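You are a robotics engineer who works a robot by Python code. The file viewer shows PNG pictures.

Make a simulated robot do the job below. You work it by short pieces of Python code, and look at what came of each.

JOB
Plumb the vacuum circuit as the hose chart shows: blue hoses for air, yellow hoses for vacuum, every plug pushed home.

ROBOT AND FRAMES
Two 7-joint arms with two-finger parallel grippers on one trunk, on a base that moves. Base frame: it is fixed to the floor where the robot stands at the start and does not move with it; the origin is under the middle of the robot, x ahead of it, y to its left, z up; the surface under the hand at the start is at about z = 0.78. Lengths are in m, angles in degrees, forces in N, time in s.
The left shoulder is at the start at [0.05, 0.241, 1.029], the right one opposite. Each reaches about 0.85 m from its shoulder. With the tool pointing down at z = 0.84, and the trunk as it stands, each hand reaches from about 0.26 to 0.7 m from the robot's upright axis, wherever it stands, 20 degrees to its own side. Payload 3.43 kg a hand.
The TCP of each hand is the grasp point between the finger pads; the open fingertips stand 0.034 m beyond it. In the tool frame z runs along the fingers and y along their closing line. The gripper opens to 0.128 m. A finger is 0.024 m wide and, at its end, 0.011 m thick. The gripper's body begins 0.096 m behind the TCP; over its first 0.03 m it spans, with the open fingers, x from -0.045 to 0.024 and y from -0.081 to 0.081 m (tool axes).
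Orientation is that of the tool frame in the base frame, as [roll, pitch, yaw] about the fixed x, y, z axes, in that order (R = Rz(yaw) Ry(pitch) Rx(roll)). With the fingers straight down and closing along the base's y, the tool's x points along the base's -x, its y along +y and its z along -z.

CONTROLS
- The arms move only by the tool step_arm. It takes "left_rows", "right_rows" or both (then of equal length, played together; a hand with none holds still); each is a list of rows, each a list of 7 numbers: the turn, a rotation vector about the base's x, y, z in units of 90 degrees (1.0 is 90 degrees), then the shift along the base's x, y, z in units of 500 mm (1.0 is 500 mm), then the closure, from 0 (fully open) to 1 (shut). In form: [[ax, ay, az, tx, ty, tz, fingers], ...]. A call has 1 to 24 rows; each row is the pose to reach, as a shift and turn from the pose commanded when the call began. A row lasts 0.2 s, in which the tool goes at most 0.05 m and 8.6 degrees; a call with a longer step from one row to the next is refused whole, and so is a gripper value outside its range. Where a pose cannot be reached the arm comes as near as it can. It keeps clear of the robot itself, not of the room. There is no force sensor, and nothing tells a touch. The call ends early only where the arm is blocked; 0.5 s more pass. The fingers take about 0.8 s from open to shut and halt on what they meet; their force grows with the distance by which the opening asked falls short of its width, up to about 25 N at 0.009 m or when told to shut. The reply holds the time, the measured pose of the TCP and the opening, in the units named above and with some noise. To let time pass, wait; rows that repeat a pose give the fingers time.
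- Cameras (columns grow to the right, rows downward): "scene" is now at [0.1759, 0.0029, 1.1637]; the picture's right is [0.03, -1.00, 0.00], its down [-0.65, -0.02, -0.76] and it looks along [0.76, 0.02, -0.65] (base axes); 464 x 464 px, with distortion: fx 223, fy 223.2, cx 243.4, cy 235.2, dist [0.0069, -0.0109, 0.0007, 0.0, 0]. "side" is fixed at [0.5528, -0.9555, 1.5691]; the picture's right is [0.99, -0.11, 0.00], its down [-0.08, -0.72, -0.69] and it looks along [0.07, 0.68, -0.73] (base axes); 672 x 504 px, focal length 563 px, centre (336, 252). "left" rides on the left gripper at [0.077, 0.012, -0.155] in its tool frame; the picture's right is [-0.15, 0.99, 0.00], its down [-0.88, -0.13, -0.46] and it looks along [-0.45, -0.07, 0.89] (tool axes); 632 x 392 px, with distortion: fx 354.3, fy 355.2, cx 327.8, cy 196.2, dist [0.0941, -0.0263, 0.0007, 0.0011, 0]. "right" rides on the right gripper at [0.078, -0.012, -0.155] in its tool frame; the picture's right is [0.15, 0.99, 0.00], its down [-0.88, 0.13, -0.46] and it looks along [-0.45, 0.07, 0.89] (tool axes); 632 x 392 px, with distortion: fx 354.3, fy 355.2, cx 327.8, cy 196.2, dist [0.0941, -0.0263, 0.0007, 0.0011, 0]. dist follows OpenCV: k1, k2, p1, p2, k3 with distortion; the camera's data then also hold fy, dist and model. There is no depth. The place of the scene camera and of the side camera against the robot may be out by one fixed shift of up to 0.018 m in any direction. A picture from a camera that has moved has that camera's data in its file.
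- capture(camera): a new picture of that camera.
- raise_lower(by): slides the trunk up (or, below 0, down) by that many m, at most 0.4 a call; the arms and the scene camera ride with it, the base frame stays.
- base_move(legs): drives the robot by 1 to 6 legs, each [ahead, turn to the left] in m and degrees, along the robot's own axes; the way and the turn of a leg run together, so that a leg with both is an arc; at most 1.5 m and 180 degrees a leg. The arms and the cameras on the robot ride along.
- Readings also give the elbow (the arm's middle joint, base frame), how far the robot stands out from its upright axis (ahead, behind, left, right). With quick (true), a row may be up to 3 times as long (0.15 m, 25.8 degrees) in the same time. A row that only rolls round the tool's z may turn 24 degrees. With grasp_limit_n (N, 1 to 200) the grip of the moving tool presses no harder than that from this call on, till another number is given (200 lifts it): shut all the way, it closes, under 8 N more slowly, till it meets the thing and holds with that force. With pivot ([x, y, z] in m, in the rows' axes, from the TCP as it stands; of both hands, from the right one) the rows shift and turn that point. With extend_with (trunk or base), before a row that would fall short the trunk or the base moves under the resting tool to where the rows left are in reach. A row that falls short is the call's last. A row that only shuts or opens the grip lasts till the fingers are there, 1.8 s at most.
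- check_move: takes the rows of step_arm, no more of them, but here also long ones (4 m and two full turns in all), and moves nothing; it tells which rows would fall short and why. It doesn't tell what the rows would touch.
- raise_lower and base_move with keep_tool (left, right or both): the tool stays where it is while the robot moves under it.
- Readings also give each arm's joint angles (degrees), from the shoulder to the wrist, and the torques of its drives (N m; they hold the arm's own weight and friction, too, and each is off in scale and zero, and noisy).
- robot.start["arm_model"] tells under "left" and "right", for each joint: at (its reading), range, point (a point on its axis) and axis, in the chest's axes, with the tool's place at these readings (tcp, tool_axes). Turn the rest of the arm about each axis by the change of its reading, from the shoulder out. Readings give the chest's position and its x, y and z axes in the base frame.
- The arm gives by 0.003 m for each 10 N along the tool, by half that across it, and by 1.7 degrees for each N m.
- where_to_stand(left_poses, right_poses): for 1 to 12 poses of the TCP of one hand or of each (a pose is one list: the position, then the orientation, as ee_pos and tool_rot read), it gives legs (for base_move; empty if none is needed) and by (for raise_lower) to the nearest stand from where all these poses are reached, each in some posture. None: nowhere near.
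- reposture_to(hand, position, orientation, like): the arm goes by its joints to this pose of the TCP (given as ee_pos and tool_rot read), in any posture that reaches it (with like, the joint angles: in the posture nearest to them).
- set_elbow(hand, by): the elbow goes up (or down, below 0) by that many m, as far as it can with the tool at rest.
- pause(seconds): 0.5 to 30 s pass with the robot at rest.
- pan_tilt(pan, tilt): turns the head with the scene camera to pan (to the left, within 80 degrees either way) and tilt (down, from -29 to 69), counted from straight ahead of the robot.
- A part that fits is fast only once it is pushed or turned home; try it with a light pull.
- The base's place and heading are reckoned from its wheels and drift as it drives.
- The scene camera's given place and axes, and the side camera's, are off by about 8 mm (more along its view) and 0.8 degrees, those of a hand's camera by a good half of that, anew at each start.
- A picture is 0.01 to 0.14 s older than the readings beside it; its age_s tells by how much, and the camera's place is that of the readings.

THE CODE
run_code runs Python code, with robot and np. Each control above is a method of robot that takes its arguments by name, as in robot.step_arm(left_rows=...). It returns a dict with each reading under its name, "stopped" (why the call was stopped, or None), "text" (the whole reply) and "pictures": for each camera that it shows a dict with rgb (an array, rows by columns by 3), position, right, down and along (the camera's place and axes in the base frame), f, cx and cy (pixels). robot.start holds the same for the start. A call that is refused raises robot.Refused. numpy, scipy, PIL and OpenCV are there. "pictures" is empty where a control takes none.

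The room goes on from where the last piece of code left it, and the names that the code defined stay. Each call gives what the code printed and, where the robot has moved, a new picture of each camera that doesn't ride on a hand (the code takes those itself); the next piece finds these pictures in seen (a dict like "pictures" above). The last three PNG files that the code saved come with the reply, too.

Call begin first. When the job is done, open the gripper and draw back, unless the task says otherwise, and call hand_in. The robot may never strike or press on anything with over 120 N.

Request:
begin()

```text
The code runs in /workdir/runs/start0.
clock: 0.0
left_ee_pos: [0.3492, 0.1329, 1.1236]
left_tool_rot: [-180.0, 0.0, 180.0]
left_gripper_width: 0.1279
left_joint angles: [133.2, 30.2, -83.3, 90.2, 130.9, -115.2, 71.8]
left_joint torques: [9.86, -0.03, 4.58, -3.22, 0.02, -0.09, -0.06]
left_elbow: [0.2509, 0.3784, 1.2227]
right_ee_pos: [0.3922, -0.2029, 1.0941]
right_tool_rot: [180.0, 0.0, -180.0]
right_gripper_width: 0.1278
right_joint angles: [130.2, 39.7, -88.4, 91.0, -56.1, 115.2, -120.4]
right_joint torques: [12.27, -2.08, 4.86, -1.03, 0.03, -0.05, 0.1]
right_elbow: [0.2422, -0.4227, 1.1914]
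trunk travel left (down, up): [-0.2, 0.201]
robot x, y, heading: [-0.0015, 0.0003, 0.3]
stands out: [0.438, 0.28, 0.444, 0.487]
chest position: [0.0003, 0.0012, 1.0283]
chest axes: [[1.0, 0.0, 0.0], [0.0, 1.0, 0.0], [0.0, 0.0, 1.0]]
head pan, tilt: [1.6, 40.9]
at 0 s; pictures: scene, side
```

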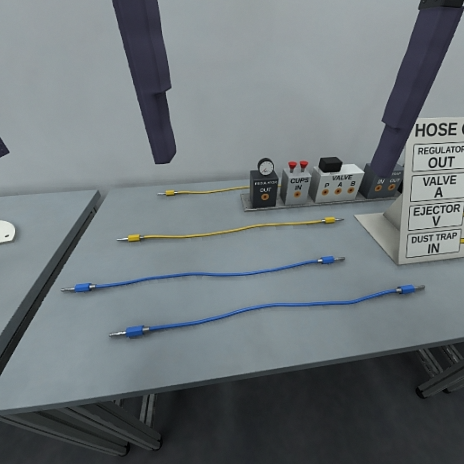

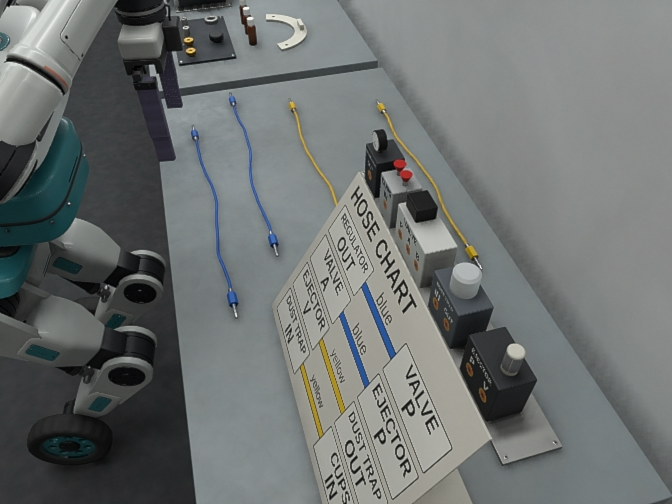

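```python
from PIL import Image
import cv2, json
print(robot.start.keys())
print(robot.start["arm_model"])
def save(p,name,scale=1):
    im=Image.fromarray(p['rgb'])
    if scale!=1: im=im.resize((int(im.width*scale),int(im.height*scale)),Image.LANCZOS)
    im.save(name)
r=robot.capture(camera='left'); print(r['text']); pl=r['pictures']['left']; print({k:v for k,v in pl.items() if k!='rgb'})
r=robot.capture(camera='right'); pr=r['pictures']['right']
save(pl,'l.png',1.5); save(pr,'r.png',1.5)
r=robot.capture(camera='side'); save(r['pictures']['side'],'s.png',2)
```

```text
dict_keys(['stopped', 'text', 'clock', 'left_ee_pos', 'left_tool_rot', 'left_gripper_width', 'left_joint angles', 'left_joint torques', 'left_elbow', 'right_ee_pos', 'right_tool_rot', 'right_gripper_width', 'right_joint angles', 'right_joint torques', 'right_elbow', 'trunk travel left (down, up)', 'robot x, y, heading', 'stands out', 'chest position', 'chest axes', 'head pan, tilt', 'pictures', 'arm_model'])
{'left': {'at': [133.16, 30.24, -83.27, 90.18, 130.95, -115.17, 71.78], 'range': [[-66.0, 170.0], [-23.0, 147.0], [-147.0, 147.0], [2.0, 144.0], [-164.0, 164.0], [-115.0, 115.0], [-172.0, 172.0]], 'point': [[0.05, 0.1767, 0.0], [0.05, 0.2411, 0.0], [0.1086, 0.288, 0.055], [0.251, 0.3801, 0.1918], [0.2908, 0.3076, 0.2445], [0.3485, 0.1323, 0.3313], [0.3484, 0.1323, 0.2763]], 'axis': [[0.0, -1.0, 0.0], [-0.6841, 0.0, 0.7294], [-0.6301, -0.5037, -0.591], [0.7224, -0.1012, -0.684], [-0.2827, 0.8595, -0.4258], [-0.9501, -0.3121, 0.0009], [0.0007, 0.0008, 1.0]], 'slides': [False, False, False, False, False, False, False], 'tcp': [0.3483, 0.1321, 0.0953], 'tool_axes': [[-1.0, 0.0006, 0.0007], [0.0006, 1.0, -0.0008], [-0.0007, -0.0008, -1.0]]}, 'right': {'at': [130.25, 39.69, -88.36, 90.95, -56.12, 115.16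, -120.43], 'range': [[-66.0, 170.0], [-23.0, 147.0], [-147.0, 147.0], [2.0, 144.0], [-164.0, 164.0], [-115.0, 115.0], [-172.0, 172.0]], 'point': [[0.05, -0.1768, 0.0], [0.05, -0.2412, 0.0], [0.1046, -0.3005, 0.0462], [0.2414, -0.4237, 0.1628], [0.2974, -0.3614, 0.2138], [0.391, -0.2023, 0.3007], [0.391, -0.2023, 0.2457]], 'axis': [[0.0, -1.0, 0.0], [0.6461, 0.0, -0.7632], [0.5873, -0.6386, 0.4972], [-0.6598, -0.0221, 0.7511], [0.4588, 0.7797, 0.426], [-0.8618, 0.5072, -0.0001], [0.0005, 0.0007, -1.0]], 'slides': [False, False, False, False, False, False, False], 'tcp': [0.3911, -0.2021, 0.0647], 'tool_axes': [[-1.0, 0.0008, -0.0005], [0.0008, 1.0, 0.0007], [0.0005, 0.0007, -1.0]]}}
taken
{'position': array([0.27  , 0.1429, 1.2777]), 'right': array([ 0.1471,  0.9891, -0.0019]), 'down': array([ 0.8811, -0.1302,  0.4548]), 'along': array([ 0.4496, -0.0685, -0.8906]), 'f': 354.3, 'cx': 327.8, 'cy': 196.2, 'fy': 355.2, 'dist': array([ 0.0941, -0.0263,  0.0007,  0.0011,  0.    ]), 'model': 'radial', 'age_s': 0.084}
at 0 s; pictures: l.png, r.png, s.png
```

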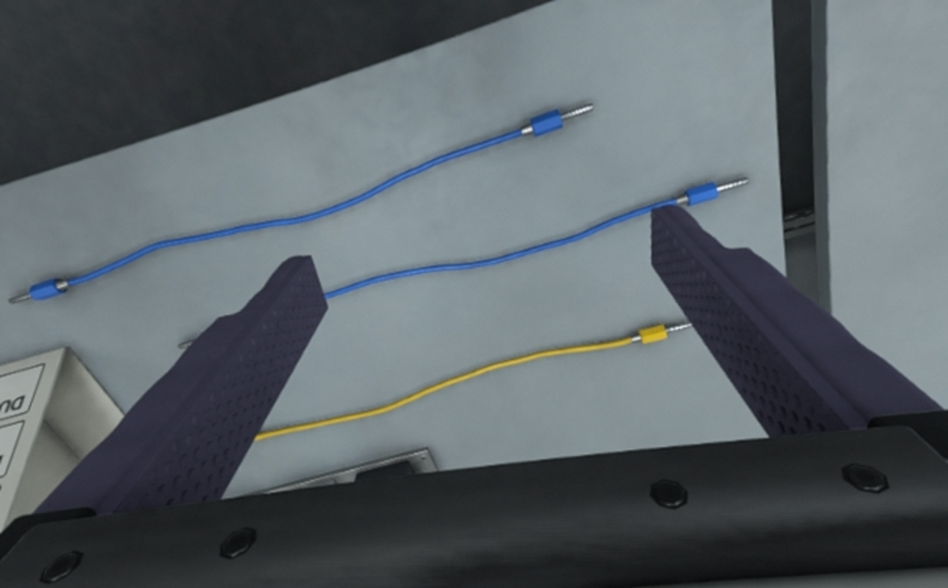

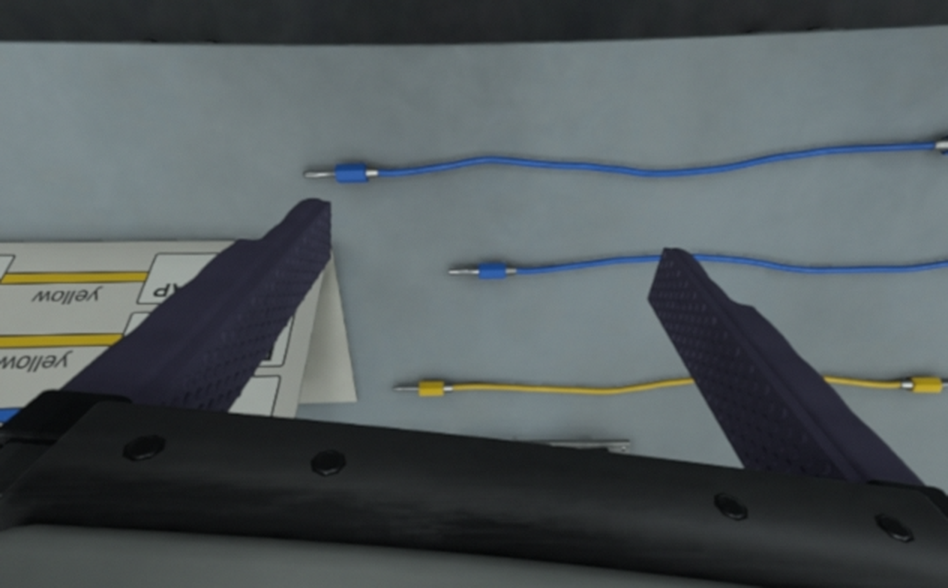

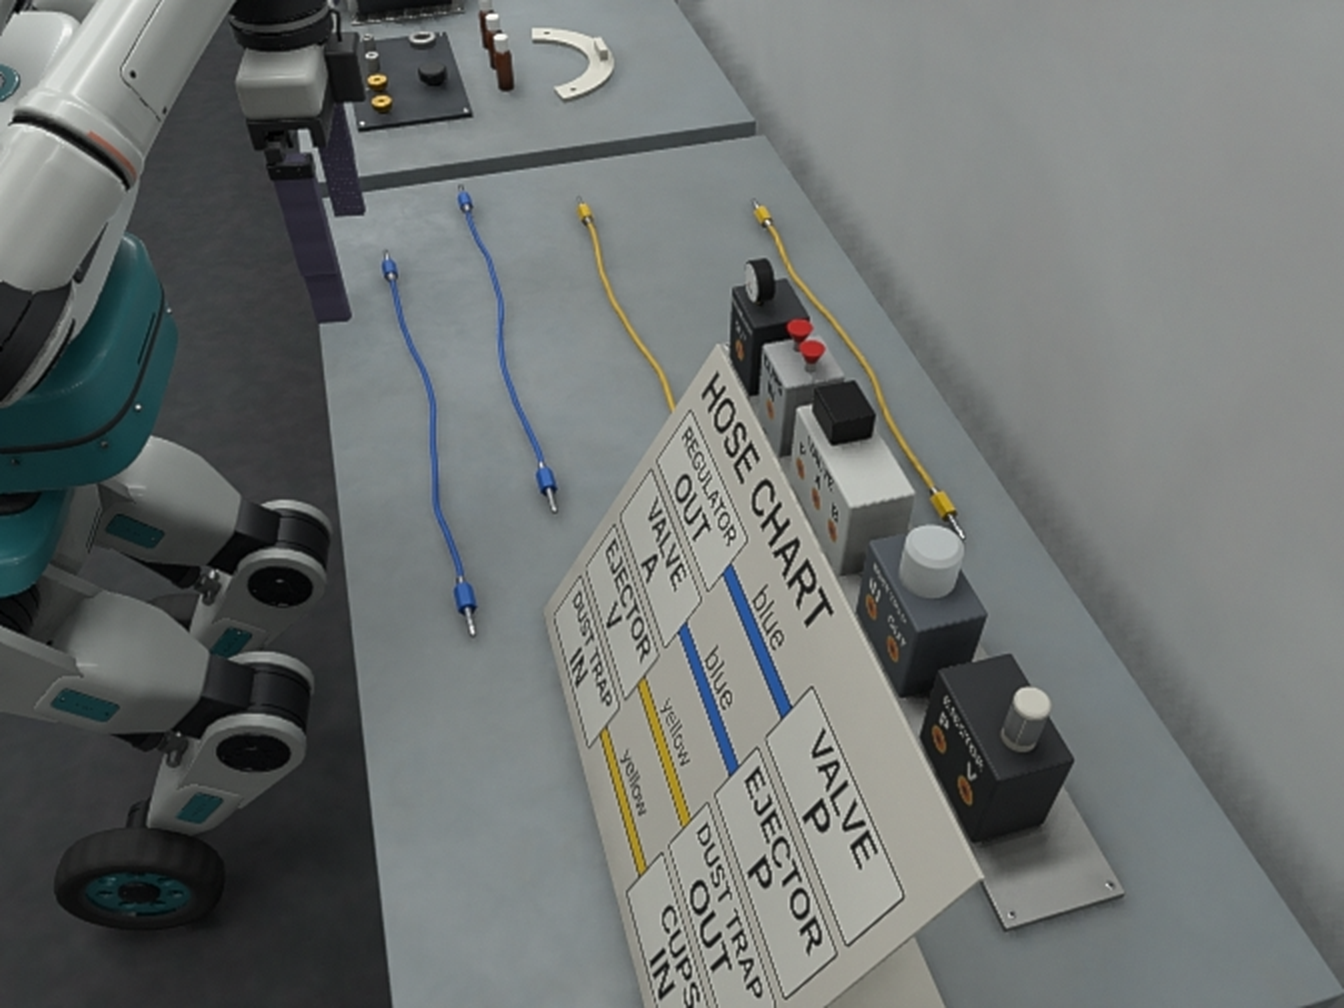

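```python
r=robot.pan_tilt(pan=-25,tilt=35); print(r['text'])
r=robot.capture(camera='scene'); ps1=r['pictures']['scene']; print({k:v for k,v in ps1.items() if k!='rgb'})
save(ps1,'s.png',2.5)
```

```text
clock: 1.3
left_ee_pos: [0.3492, 0.1329, 1.1236]
left_tool_rot: [-180.0, 0.0, 180.0]
left_gripper_width: 0.1279
left_joint angles: [133.2, 30.2, -83.3, 90.2, 130.9, -115.2, 71.8]
left_joint torques: [9.67, -0.26, 4.74, -2.95, 0.06, -0.13, -0.02]
left_elbow: [0.2509, 0.3784, 1.2227]
right_ee_pos: [0.3922, -0.203, 1.0941]
right_tool_rot: [180.0, 0.0, 179.9]
right_gripper_width: 0.1278
right_joint angles: [130.2, 39.7, -88.4, 91.0, -56.1, 115.2, -120.4]
right_joint torques: [12.2, -2.4, 4.87, -0.8, 0.03, -0.02, 0.08]
right_elbow: [0.2422, -0.4227, 1.1914]
trunk travel left (down, up): [-0.2, 0.201]
robot x, y, heading: [-0.0015, 0.0003, 0.3]
stands out: [0.438, 0.28, 0.444, 0.487]
chest position: [0.0003, 0.0012, 1.0283]
chest axes: [[1.0, 0.0, 0.0], [0.0, 1.0, 0.0], [0.0, 0.0, 1.0]]
head pan, tilt: [-25.0, 35.0]
{'position': array([ 0.171 , -0.0471,  1.1749]), 'right': array([-0.4225, -0.9064,  0.    ]), 'down': array([-0.5201,  0.2424, -0.819 ]), 'along': array([ 0.7423, -0.346 , -0.5738]), 'f': 223.0, 'cx': 243.4, 'cy': 235.2, 'fy': 223.2, 'dist': array([ 0.0069, -0.0109,  0.0007,  0.    ,  0.    ]), 'model': 'radial', 'age_s': 0.106}
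at 1 s; pictures: scene, side, s.png
```

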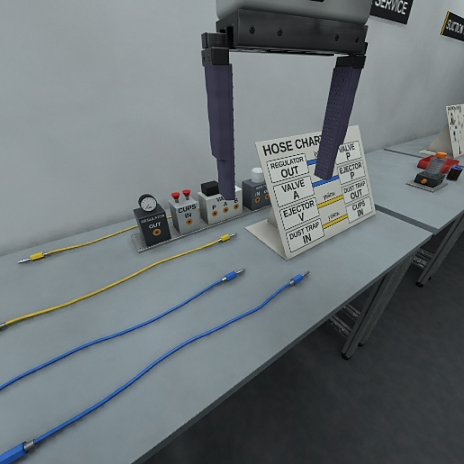

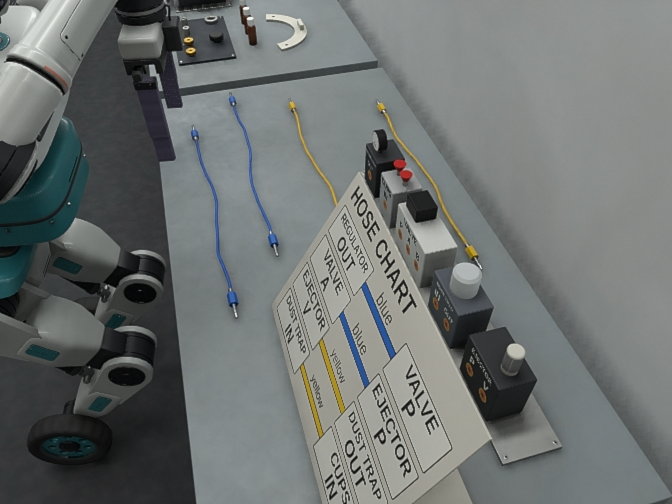

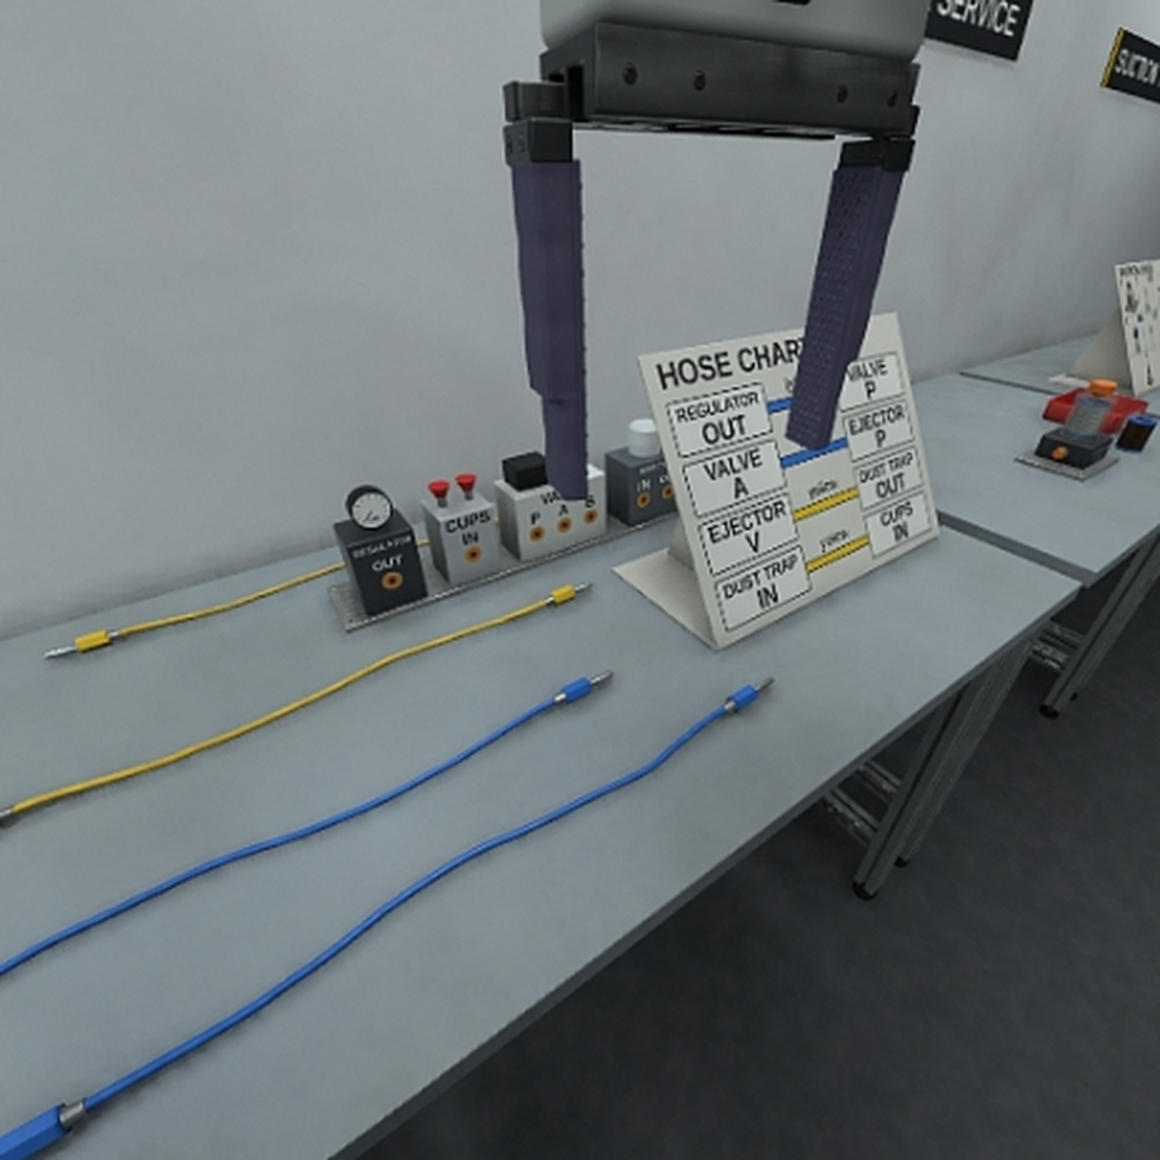

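```python
from scipy.spatial.transform import Rotation as Rot
from scipy.optimize import least_squares
np.set_printoptions(precision=4,suppress=True,linewidth=150)
def Kd(p):
    K=np.array([[p['f'],0,p['cx']],[0,p.get('fy',p['f']),p['cy']],[0,0,1.]]); d=np.array(p.get('dist',np.zeros(5)),float)
    return K,d
def Rc(p): return np.array([p['right'],p['down'],p['along']],float).T
def ray(p,u,v):
    K,d=Kd(p)
    n=cv2.undistortPoints(np.array([[[u,v]]],float),K,d)[0,0]
    w=Rc(p)@np.array([n[0],n[1],1]); return np.array(p['position'],float),w/np.linalg.norm(w)
def onz(p,u,v,z):
    o,w=ray(p,u,v); return o+w*(z-o[2])/w[2]
def proj(p,X):
    X=np.atleast_2d(np.array(X,float)); K,d=Kd(p)
    c=(X-p['position'])@Rc(p)
    uv,_=cv2.projectPoints(c,np.zeros(3),np.zeros(3),K,d)
    uv=uv[:,0]
    return uv[0] if len(uv)==1 else uv
def tri(obs):
    A=np.zeros((3,3));b=np.zeros(3)
    for p,u,v in obs:
        o,w=ray(p,u,v);M=np.eye(3)-np.outer(w,w);A+=M;b+=M@o
    X=np.linalg.solve(A,b)
    return X,[np.round(proj(p,X)-[u,v],1) for p,u,v in obs]
S0=robot.start['pictures']['scene']; D0=robot.start['pictures']['side']
print({k:v for k,v in D0.items() if k!='rgb'})
pts={'regOUT':[(S0,265,197),(ps1,392/2.5,580/2.5),(D0,370,175)],
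'cupsIN':[(S0,297.5,193.5),(ps1,474/2.5,554/2.5),(D0,385,204.5)],
'valveP':[(S0,325.5,192),(ps1,537/2.5,534/2.5),(D0,400.5,234.5)],
'valveA':[(S0,338.5,191),(ps1,565/2.5,525/2.5),(D0,408,249.5)],
'valveB':[(S0,351.5,190),(ps1,590/2.5,517/2.5),(D0,416,265)],
'dustIN':[(S0,378.5,188),(ps1,644/2.5,499/2.5),(D0,435.5,303.5)],
'dustOUT':[(S0,392.5,187),(ps1,668/2.5,492/2.5),(D0,446,324.5)],
'chartTL':[(S0,416,118),(ps1,638/2.5,355/2.5),(D0,361,172)],
'chartBL':[(S0,399,264),(ps1,716/2.5,650/2.5),(D0,272.5,305)],
'chartTR':[(ps1,895/2.5,313/2.5),(D0,491,440)],
'b1R':[(S0,407,289),(ps1,742/2.5,698/2.5),(D0,232.5,299),(pr,351/1.5,173/1.5),(pl,47/1.5,290/1.5)],
'b1L':[(S0,134,331),(D0,195,133),(pl,545/1.5,123/1.5)],
'b2R':[(S0,327,260),(ps1,577/2.5,690/2.5),(D0,273,240),(pr,492/1.5,271/1.5)],
'b2L':[(S0,82,287),(D0,232.5,101),(pl,702/1.5,193/1.5)],
'y1R':[(S0,330,220),(ps1,563/2.5,595/2.5),(pr,431/1.5,388/1.5)],
'y1L':[(S0,134,237),(D0,292.5,106),(pl,652/1.5,333/1.5),(pr,928/1.5,384/1.5)],
'y2L':[(S0,169,192),(D0,381.5,107),(ps1,92/2.5,641/2.5)],
}
for k,o in pts.items(): print(k,*tri(o))
print('y2R',onz(D0,472,252,0.788))
print('chart foot back L',onz(S0,354,215,0.78),onz(ps1,611/2.5,568/2.5,0.78), 'BR',onz(ps1,941/2.5,533/2.5,0.78))
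print('plate',onz(D0,504,463,0.785),onz(D0,562,447,0.785),onz(S0,244,211,0.785),onz(S0,241,194,0.785))
for u,v in [(469,370),(482,395)]:
    print(onz(D0,u,v,0.825))
print('table back',onz(D0,378,68,0.78),onz(D0,672,495,0.78),'front',onz(D0,195,500,0.78),onz(D0,160,160,0.78))
```

```text
{'position': array([ 0.5528, -0.9555,  1.5691]), 'right': array([ 0.9942, -0.1075,  0.    ]), 'down': array([-0.0782, -0.7237, -0.6857]), 'along': array([ 0.0737,  0.6817, -0.7279]), 'f': 563.0, 'cx': 336.0, 'cy': 252.0, 'age_s': 0.1}
regOUT [ 0.7247 -0.0459  0.8305] [array([1. , 0.6]), array([0.4, 1.2]), array([ 1.2, -2.5])]
cupsIN [ 0.7409 -0.1401  0.8316] [array([1. , 1.3]), array([0.3, 0.7]), array([ 1.6, -2.9])]
valveP [ 0.7566 -0.2238  0.8297] [array([0.8, 1. ]), array([0.5, 0.8]), array([ 1.8, -3.1])]
valveA [ 0.7631 -0.2635  0.8299] [array([0.9, 1. ]), array([0.5, 0.8]), array([ 2. , -3.2])]
valveB [ 0.7699 -0.3025  0.8299] [array([0.5, 1. ]), array([0.8, 0.7]), array([ 2.1, -3.2])]
dustIN [ 0.7857 -0.3902  0.8295] [array([1.1, 0.9]), array([0.6, 1. ]), array([ 2.7, -3.8])]
dustOUT [ 0.7929 -0.434   0.8291] [array([0.6, 1.1]), array([0.9, 0.7]), array([ 2.8, -3.8])]
chartTL [ 0.6596 -0.3127  1.0526] [array([-3.2,  0.4]), array([2.8, 0.4]), array([ 0.4, -1.8])]
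chartBL [ 0.5145 -0.3342  0.7904] [array([1.1, 1.5]), array([1.7, 1.1]), array([ 3.7, -3.2])]
chartTR [ 0.7337 -0.7271  1.0483] [array([1.8, 1.2]), array([ 4.6, -5.5])]
b1R [ 0.4454 -0.3164  0.7947] [array([2.5, 1.5]), array([2.1, 0.9]), array([ 3.9, -3.3]), array([-0.7, -0.2]), array([ 3.3, -0.7])]
b1L [0.3473 0.1794 0.8055] [array([ 5.1, -1.2]), array([ 1.2, -1.7]), array([ 2.8, -5.9])]
b2R [ 0.5194 -0.1796  0.794 ] [array([2.5, 1.3]), array([1.1, 1.3]), array([ 2.8, -2.1]), array([2.4, 0.7])]
b2L [0.43   0.3124 0.8046] [array([ 5.7, -0.4]), array([ 0.5, -2. ]), array([ 3.7, -4.7])]
y1R [ 0.6671 -0.2226  0.7955] [array([1.2, 0.9]), array([0.8, 0.7]), array([2.4, 3.6])]
y1L [0.5769 0.2685 0.8014] [array([5.3, 1. ]), array([0.1, 0.2]), array([ 3.3, -1.5]), array([7. , 2.4])]
y2L [0.799  0.2549 0.7973] [array([1.3, 1. ]), array([ 0.5, -1.7]), array([-0.8,  0.4])]
y2R [ 0.8896 -0.2518  0.788 ]
chart foot back L [ 0.7182 -0.3066  0.78  ] [ 0.7216 -0.3073  0.78  ] BR [ 0.6051 -0.7761  0.78  ]
plate [ 0.8243 -0.6542  0.785 ] [ 0.9148 -0.6405  0.785 ] [0.7225 0.0162 0.785 ] [0.82   0.0286 0.785 ]
[ 0.8022 -0.5247  0.825 ]
[ 0.8099 -0.5678  0.825 ]
table back [0.8244 0.4701 0.78  ] [ 1.0409 -0.7203  0.78  ] front [ 0.3921 -0.6568  0.78  ] [0.2654 0.1126 0.78  ]
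at 1 s; pictures: none, as the robot has not moved
```

```python
ST={'r':robot.start}
def upd(r):
    if 'left_ee_pos' in r: ST['r']=r
    return r
def pose(h):
    r=ST['r']; return np.array(r[h+'_ee_pos'],float),Rot.from_euler('xyz',r[h+'_tool_rot'],degrees=True)
def eul(R): return [float(x) for x in R.as_euler('xyz',degrees=True)]
def crop(p,box,name,scale=4):
    im=Image.fromarray(p['rgb']).crop(box); im=im.resize((int(im.width*scale),int(im.height*scale)),Image.BICUBIC); im.save(name)
r=upd(robot.pan_tilt(pan=0,tilt=69))
p=robot.capture(camera='scene')['pictures']['scene']; save(p,'s.png',2)
crop(D0,(0,80,240,504),'d.png',2.5)
crop(D0,(340,110,600,480),'d2.png',3.5)
print(robot.capture(camera='left').keys())
print([m for m in dir(robot) if not m.startswith('_')])
```

```text
dict_keys(['stopped', 'text', 'taken', 'pictures'])
['Refused', 'start']
at 3 s; pictures: scene, side, s.png, d.png, d2.png
```

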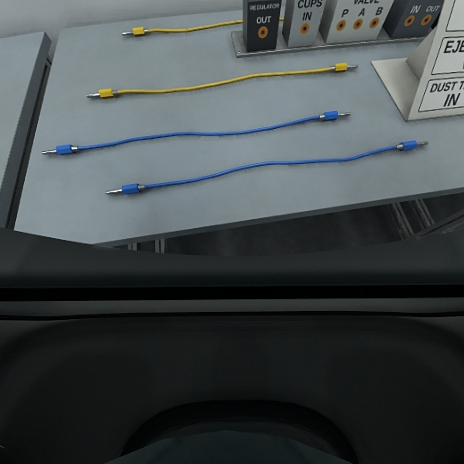

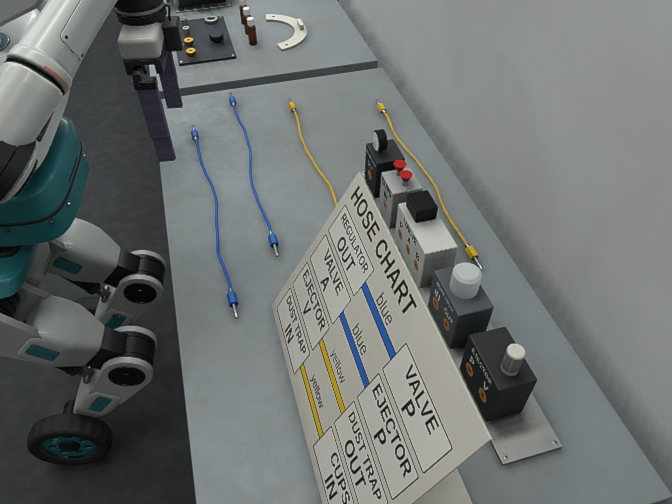

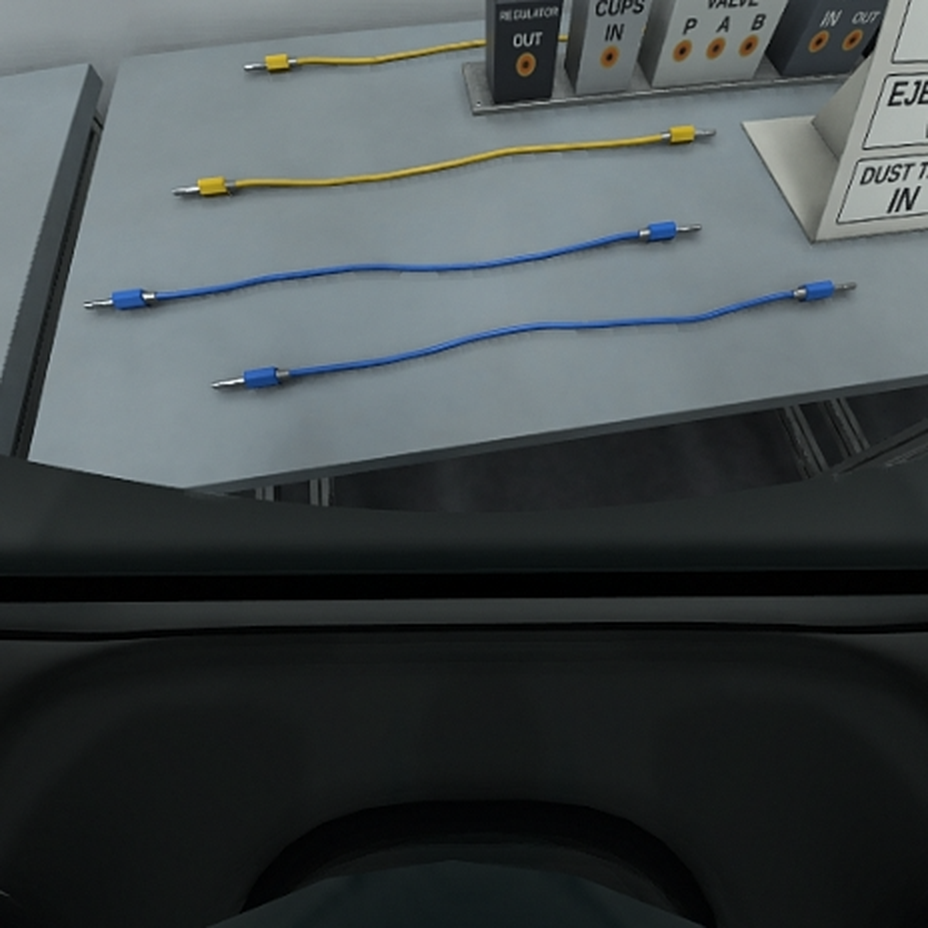

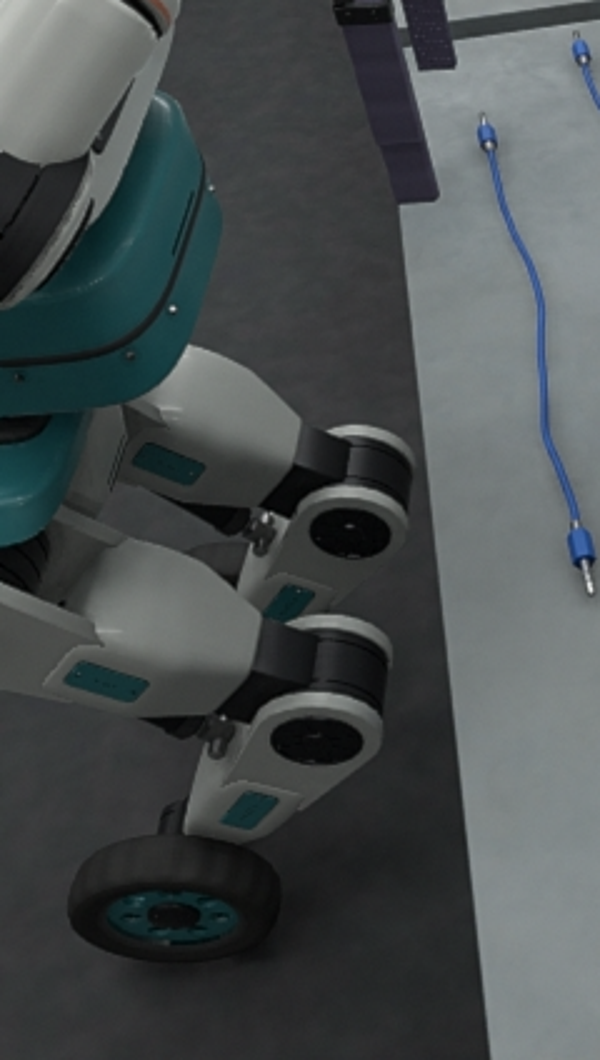

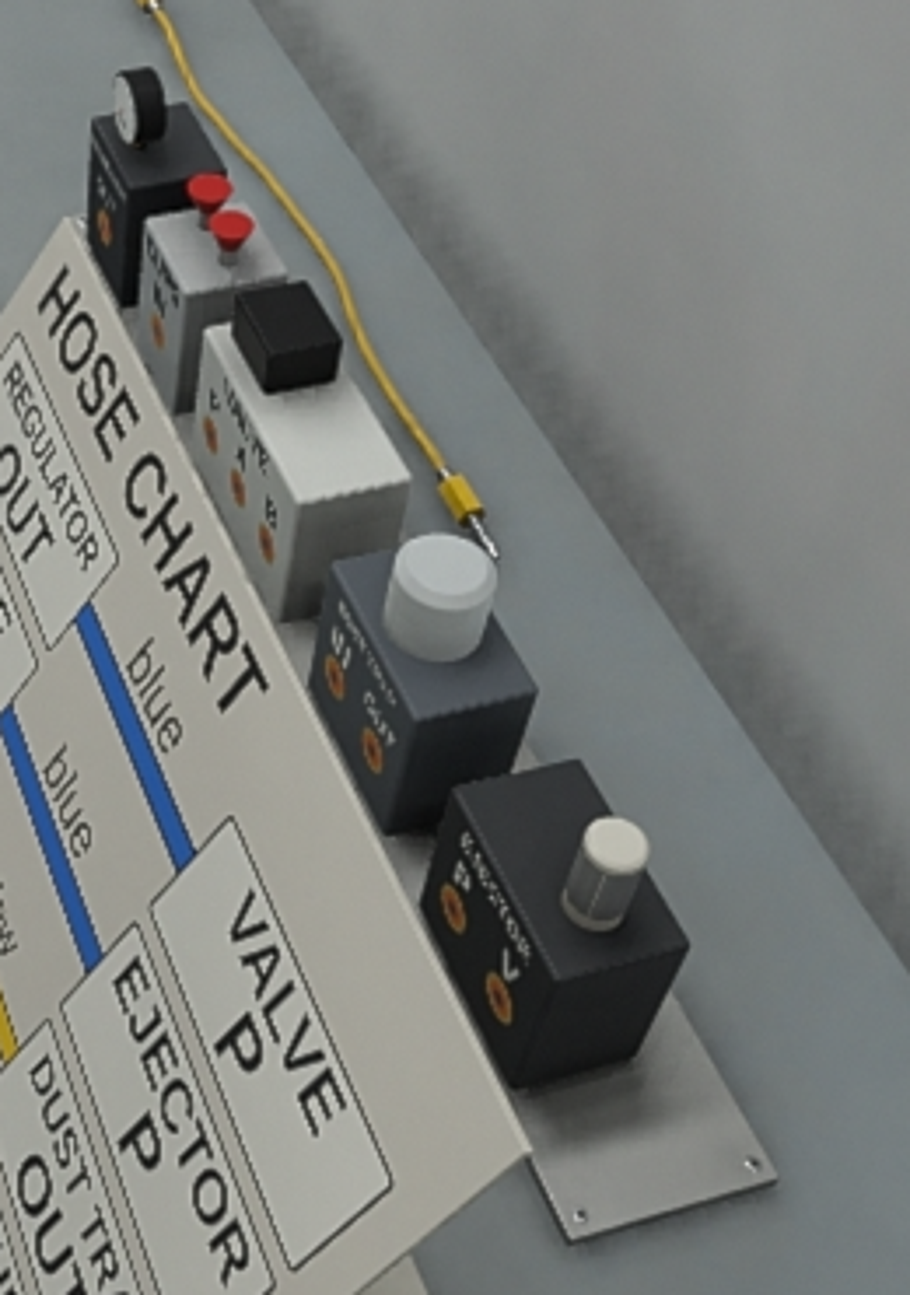

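```python
AM=robot.start['arm_model']
def fk(h,q):
    m=AM[h]; R=np.eye(3); t=np.zeros(3); P=[]
    for i in range(7):
        p=np.array(m['point'][i]); a=np.array(m['axis'][i]); a=a/np.linalg.norm(a)
        P.append(R@p+t)
        Ri=Rot.from_rotvec(a*np.radians(q[i]-m['at'][i])).as_matrix()
        t=R@(p-Ri@p)+t; R=R@Ri
    return R@np.array(m['tcp'])+t, R@np.array(m['tool_axes']).T, np.array(P)
def chest():
    r=ST['r']; return np.array(r['chest position']),np.array(r['chest axes']).T
def rows_to(h,wps,grip,step=0.04,ang=7.0,start=None):
    p0,R0=start if start else CMD[h]
    rows=[];pa,Ra=p0,R0
    for pb,Rb in wps:
        pb=np.array(pb,float); rv=(Rb*Ra.inv()).as_rotvec()
        n=max(1,int(np.ceil(max(np.linalg.norm(pb-pa)/step,np.degrees(np.linalg.norm(rv))/ang)-1e-6)))
        for i in range(1,n+1):
            rows.append((pa+(pb-pa)*i/n,Rot.from_rotvec(rv*i/n)*Ra))
        pa,Ra=pb,Rb
    return rows
def enc(poses,base,g):
    return [[float(x) for x in list((R*base[1].inv()).as_rotvec()/(np.pi/2))+list((p-base[0])/0.5)+[g]] for p,R in poses]
CMD={h:pose(h) for h in('left','right')}; GR={'left':0.,'right':0.}
def sync(h=None):
    for k in ([h] if h else ['left','right']): CMD[k]=pose(k)
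def show(h):
    r=ST['r']; p,R=pose(h)
    print(h,'t',r['clock'],p,np.array(r[h+'_tool_rot']),'w',r[h+'_gripper_width'],'err mm',np.round((p-CMD[h][0])*1000,1),'deg',np.round(np.degrees((R*CMD[h][1].inv()).as_rotvec()),1),'q',r[h+'_joint angles'],'elb',r[h+'_elbow'])
def move(h,wps,grip=None,step=0.04,ang=7.0,verbose=True,**kw):
    if grip is not None: GR[h]=grip
    if isinstance(wps,tuple): wps=[wps]
    ps=rows_to(h,wps,GR[h],step,ang)
    while ps:
        ch,ps=ps[:24],ps[24:]
        r=upd(robot.step_arm(**{h+'_rows':enc(ch,CMD[h],GR[h])},**kw))
        CMD[h]=ch[-1]
        if r['stopped']:
            print('STOPPED',r['stopped']); show(h); sync(h); return False
    if verbose: show(h)
    return True
def check(h,wps):
    if isinstance(wps,tuple): wps=[wps]
    r=robot.check_move(**{h+'_rows':enc([(np.array(p,float),R) for p,R in wps],CMD[h],GR[h])}); print(r['text']); return r
def cap(c):
    p=robot.capture(camera=c)['pictures'][c]
    if c in('left','right'): p['tool']=pose(c)
    return p
CAMT={'left':np.array([0.077,0.012,-0.155]),'right':np.array([0.078,-0.012,-0.155])}
CAMR={}
for h,p in (('left',pl),('right',pr)):
    pp=np.array(robot.start[h+'_ee_pos']);R=Rot.from_euler('xyz',robot.start[h+'_tool_rot'],degrees=True)
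    print(h,R.inv().apply(p['position']-pp)); CAMR[h]=R.inv()*Rot.from_matrix(Rc(p)); print(CAMR[h].as_matrix().T)
r=upd(robot.raise_lower(by=0.18)); print(r['text']); sync()
r=upd(robot.pan_tilt(pan=-10,tilt=45))
for h in('left','right'):
    c,A=chest(); p,R,P=fk(h,ST['r'][h+'_joint angles']); print(c+A@p)
```

```text
left [ 0.0792  0.01   -0.1541]
[[-0.1471  0.9891  0.0019]
 [-0.881  -0.1302 -0.4548]
 [-0.4496 -0.0685  0.8906]]
right [ 0.0798 -0.011  -0.1549]
[[ 0.1458  0.9893 -0.0002]
 [-0.8804  0.1297 -0.4561]
 [-0.4512  0.0666  0.8899]]
clock: 5.5
left_ee_pos: [0.3485, 0.1316, 1.3027]
left_tool_rot: [-180.0, -0.1, 180.0]
left_gripper_width: 0.1279
left_joint angles: [133.1, 30.2, -83.1, 90.0, 130.9, -115.3, 71.8]
left_joint torques: [10.1, -0.74, 4.89, -2.85, 0.13, -0.15, -0.07]
left_elbow: [0.2493, 0.3809, 1.3955]
right_ee_pos: [0.3909, -0.2025, 1.2747]
right_tool_rot: [179.9, 0.0, 179.9]
right_gripper_width: 0.1278
right_joint angles: [130.3, 39.6, -88.4, 90.8, -56.1, 115.3, -120.5]
right_joint torques: [12.7, -2.67, 4.9, -1.4, 0.1, 0.07, 0.09]
right_elbow: [0.2383, -0.4223, 1.3701]
trunk travel left (down, up): [-0.38, 0.021]
robot x, y, heading: [-0.0015, 0.0003, 0.3]
stands out: [0.438, 0.28, 0.444, 0.486]
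chest position: [-0.0002, 0.0001, 1.208]
chest axes: [[1.0, 0.0, -0.0001], [0.0, 1.0, 0.0], [0.0001, 0.0, 1.0]]
head pan, tilt: [0.0, 68.7]
[0.3481 0.1326 1.3041]
[ 0.3908 -0.2022  1.2732]
at 7 s; pictures: scene, side
```

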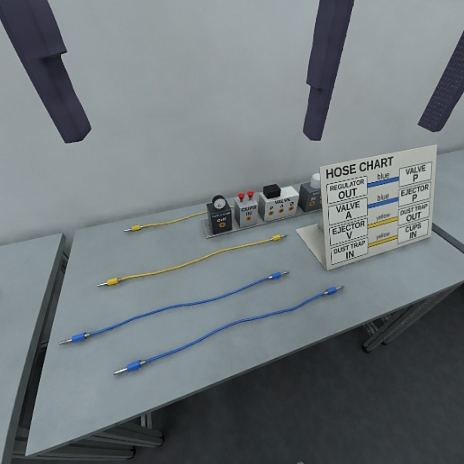

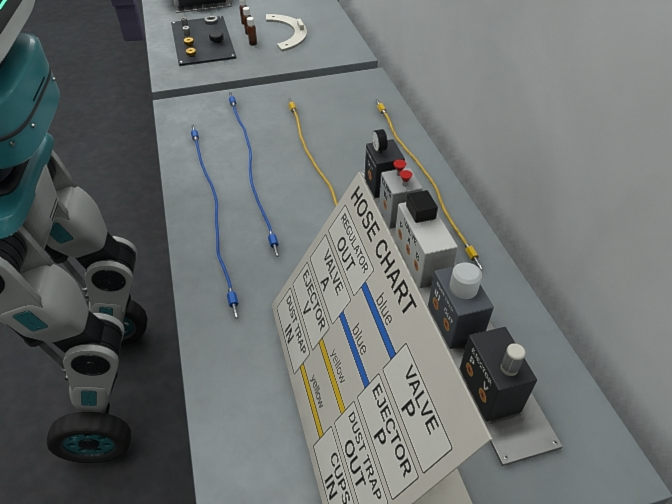

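```python
RD=Rot.from_euler('xyz',[180,0,180],degrees=True)
def Rt(yaw,tilt=0,lean=0):
    return Rot.from_euler('z',yaw,degrees=True)*Rot.from_euler('x',lean,degrees=True)*Rot.from_euler('y',-tilt,degrees=True)*RD
V=[]
def snap(h,name=None,scale=2,flip=True):
    p=cap(h); p['h']=h; V.append(p)
    if name:
        im=Image.fromarray(p['rgb']); im=im.resize((int(im.width*scale),int(im.height*scale)),Image.BICUBIC); im.save(name)
    print('view',len(V)-1); return p
w=[([0.5,0.08,1.15],Rt(-30,20)),([0.65,-0.08,1.0],Rt(-65,38))]
check('left',w)
```

```text
every row is in reach
at 7 s; pictures: scene, side
```

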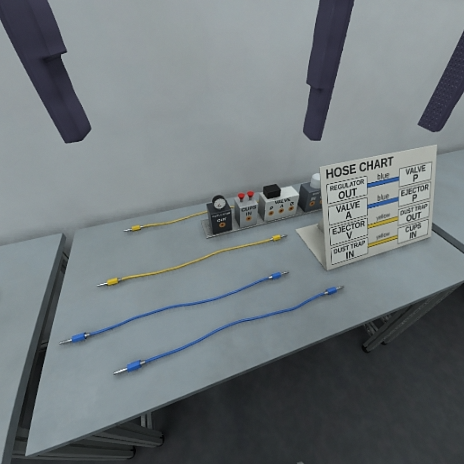

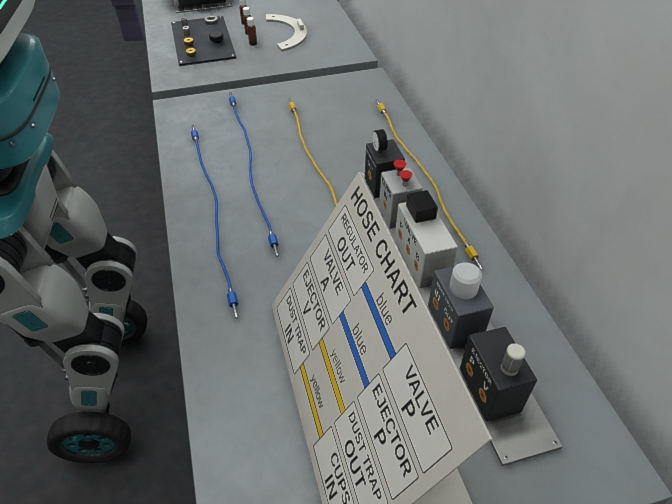

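```python
move('left',w[0]); snap('left','a.png')
move('left',w[1]); snap('left','b.png')
```

```text
left t 8.5 [0.5    0.0815 1.1502] [179.8  20.  149.9] w 0.1279 err mm [0.  1.5 0.2] deg [ 0.2 -0.1 -0. ] q [116.6, 31.6, -94.3, 98.1, 101.6, -80.5, 37.3] elb [0.2989, 0.3896, 1.332]
view 0
left t 10.4 [ 0.6484 -0.0809  1.0002] [-179.9   38.   115. ] w 0.1279 err mm [-1.6 -0.9  0.2] deg [-0.   0.1 -0.1] q [86.8, 5.3, -88.4, 50.1, 102.3, -53.7, -25.6] elb [0.3596, 0.249, 1.1931]
view 1
at 10 s; pictures: scene, side, a.png, b.png
```

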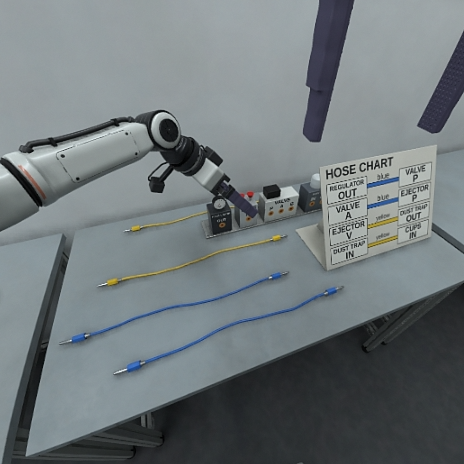

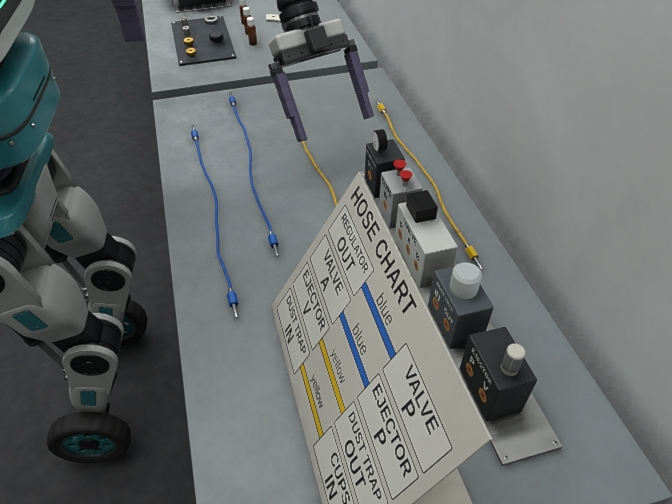

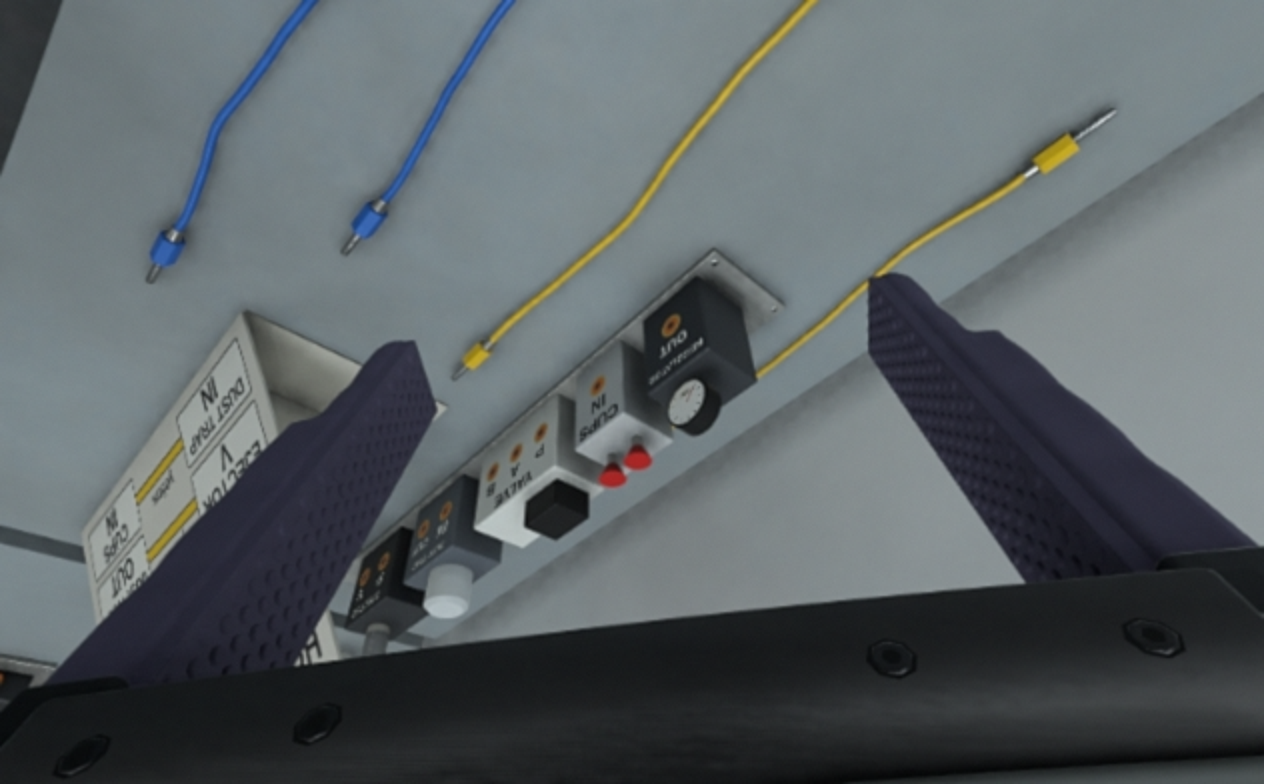

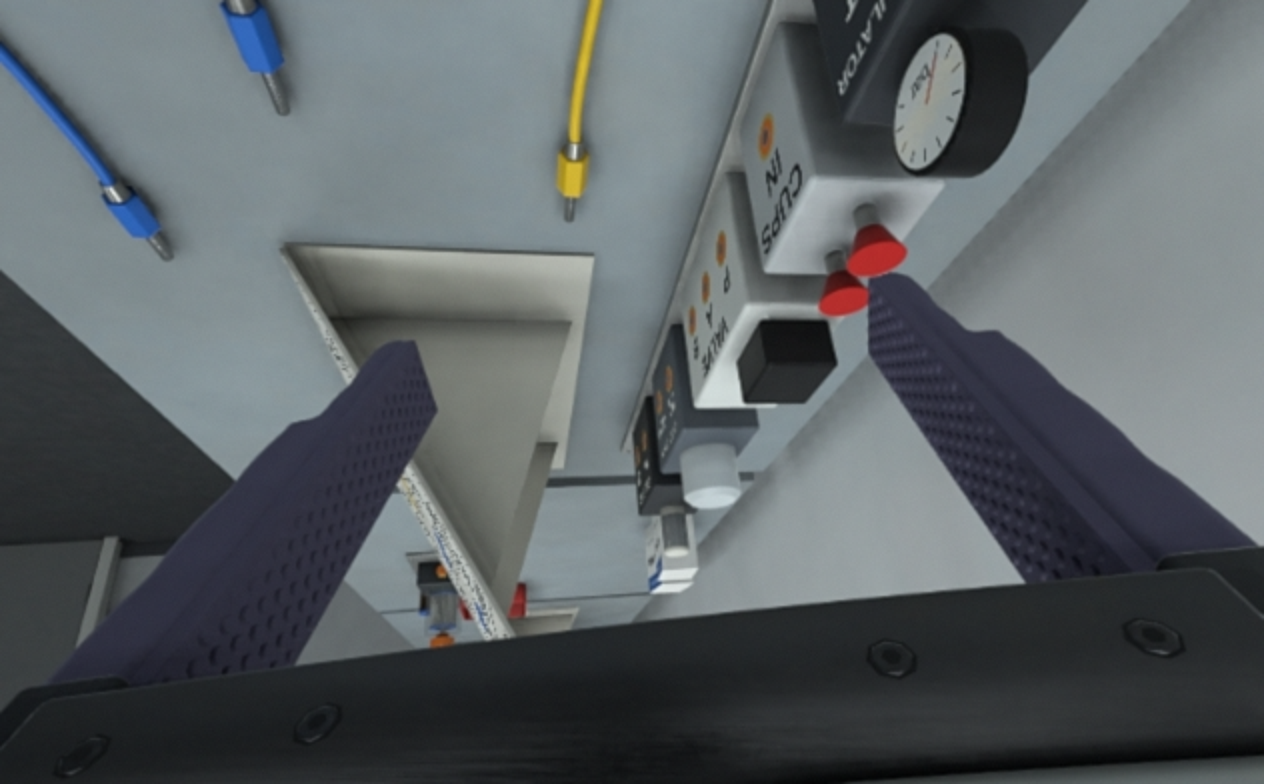

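```python
p=V[1]
for n,(u,v) in {'footFL':(284,245),'footBL':(594,256),'footBR':(565,469),'rib1back':(571,323),'rib2back':(557,444),'y1R':(572,175)}.items():
    X=onz(p,u/2,v/2,0.783); print(n,X, X[:2]@[0.985,0.173],X[:2]@[-0.173,0.985])
move('left',([0.66,-0.12,1.0],Rt(-50,35))); snap('left','a.png')
move('left',[([0.60,-0.06,1.0],Rt(-20,40)),([0.62,-0.09,0.90],Rt(-5,45))]); snap('left','b.png')
move('left',([0.66,-0.07,0.87],Rt(10,45))); snap('left','c.png')
```

```text
footFL [ 0.5123 -0.3444  0.783 ] 0.4450731011152522 -0.42791132296872797
footBL [ 0.7003 -0.3162  0.783 ] 0.6350868892617476 -0.43264182544652324
footBR [ 0.766  -0.7372  0.783 ] 0.626950626498018 -0.8586889378071172
rib1back [ 0.7029 -0.4039  0.783 ] 0.6224797471180168 -0.5194826918958642
rib2back [ 0.7408 -0.6576  0.783 ] 0.6159211961208828 -0.7758875860817481
y1R [ 0.6701 -0.2444  0.783 ] 0.617777135344198 -0.3566211010356817
left t 11.4 [ 0.6594 -0.1199  1.0018] [179.6  35.1 129.8] w 0.1279 err mm [-0.6  0.1  1.8] deg [ 0.1 -0.3  0. ] q [90.2, -4.9, -94.4, 43.5, 94.3, -52.0, -2.0] elb [0.3568, 0.1957, 1.2078]
view 2
left t 13.4 [ 0.622  -0.0898  0.9017] [179.9  45.1 174.9] w 0.1279 err mm [2.  0.2 1.7] deg [ 0.1 -0.1 -0. ] q [87.2, -7.5, -114.9, 66.3, 47.2, -58.1, 92.4] elb [0.3558, 0.1833, 1.1843]
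view 3
left t 14.4 [ 0.6622 -0.07    0.8716] [-179.9   45.2 -169.9] w 0.1279 err mm [2.2 0.  1.6] deg [-0.  -0.2  0. ] q [78.9, -17.5, -114.1, 40.7, 49.2, -60.1, 91.5] elb [0.3314, 0.1314, 1.1441]
view 4
at 14 s; pictures: scene, side, a.png, b.png, c.png
```

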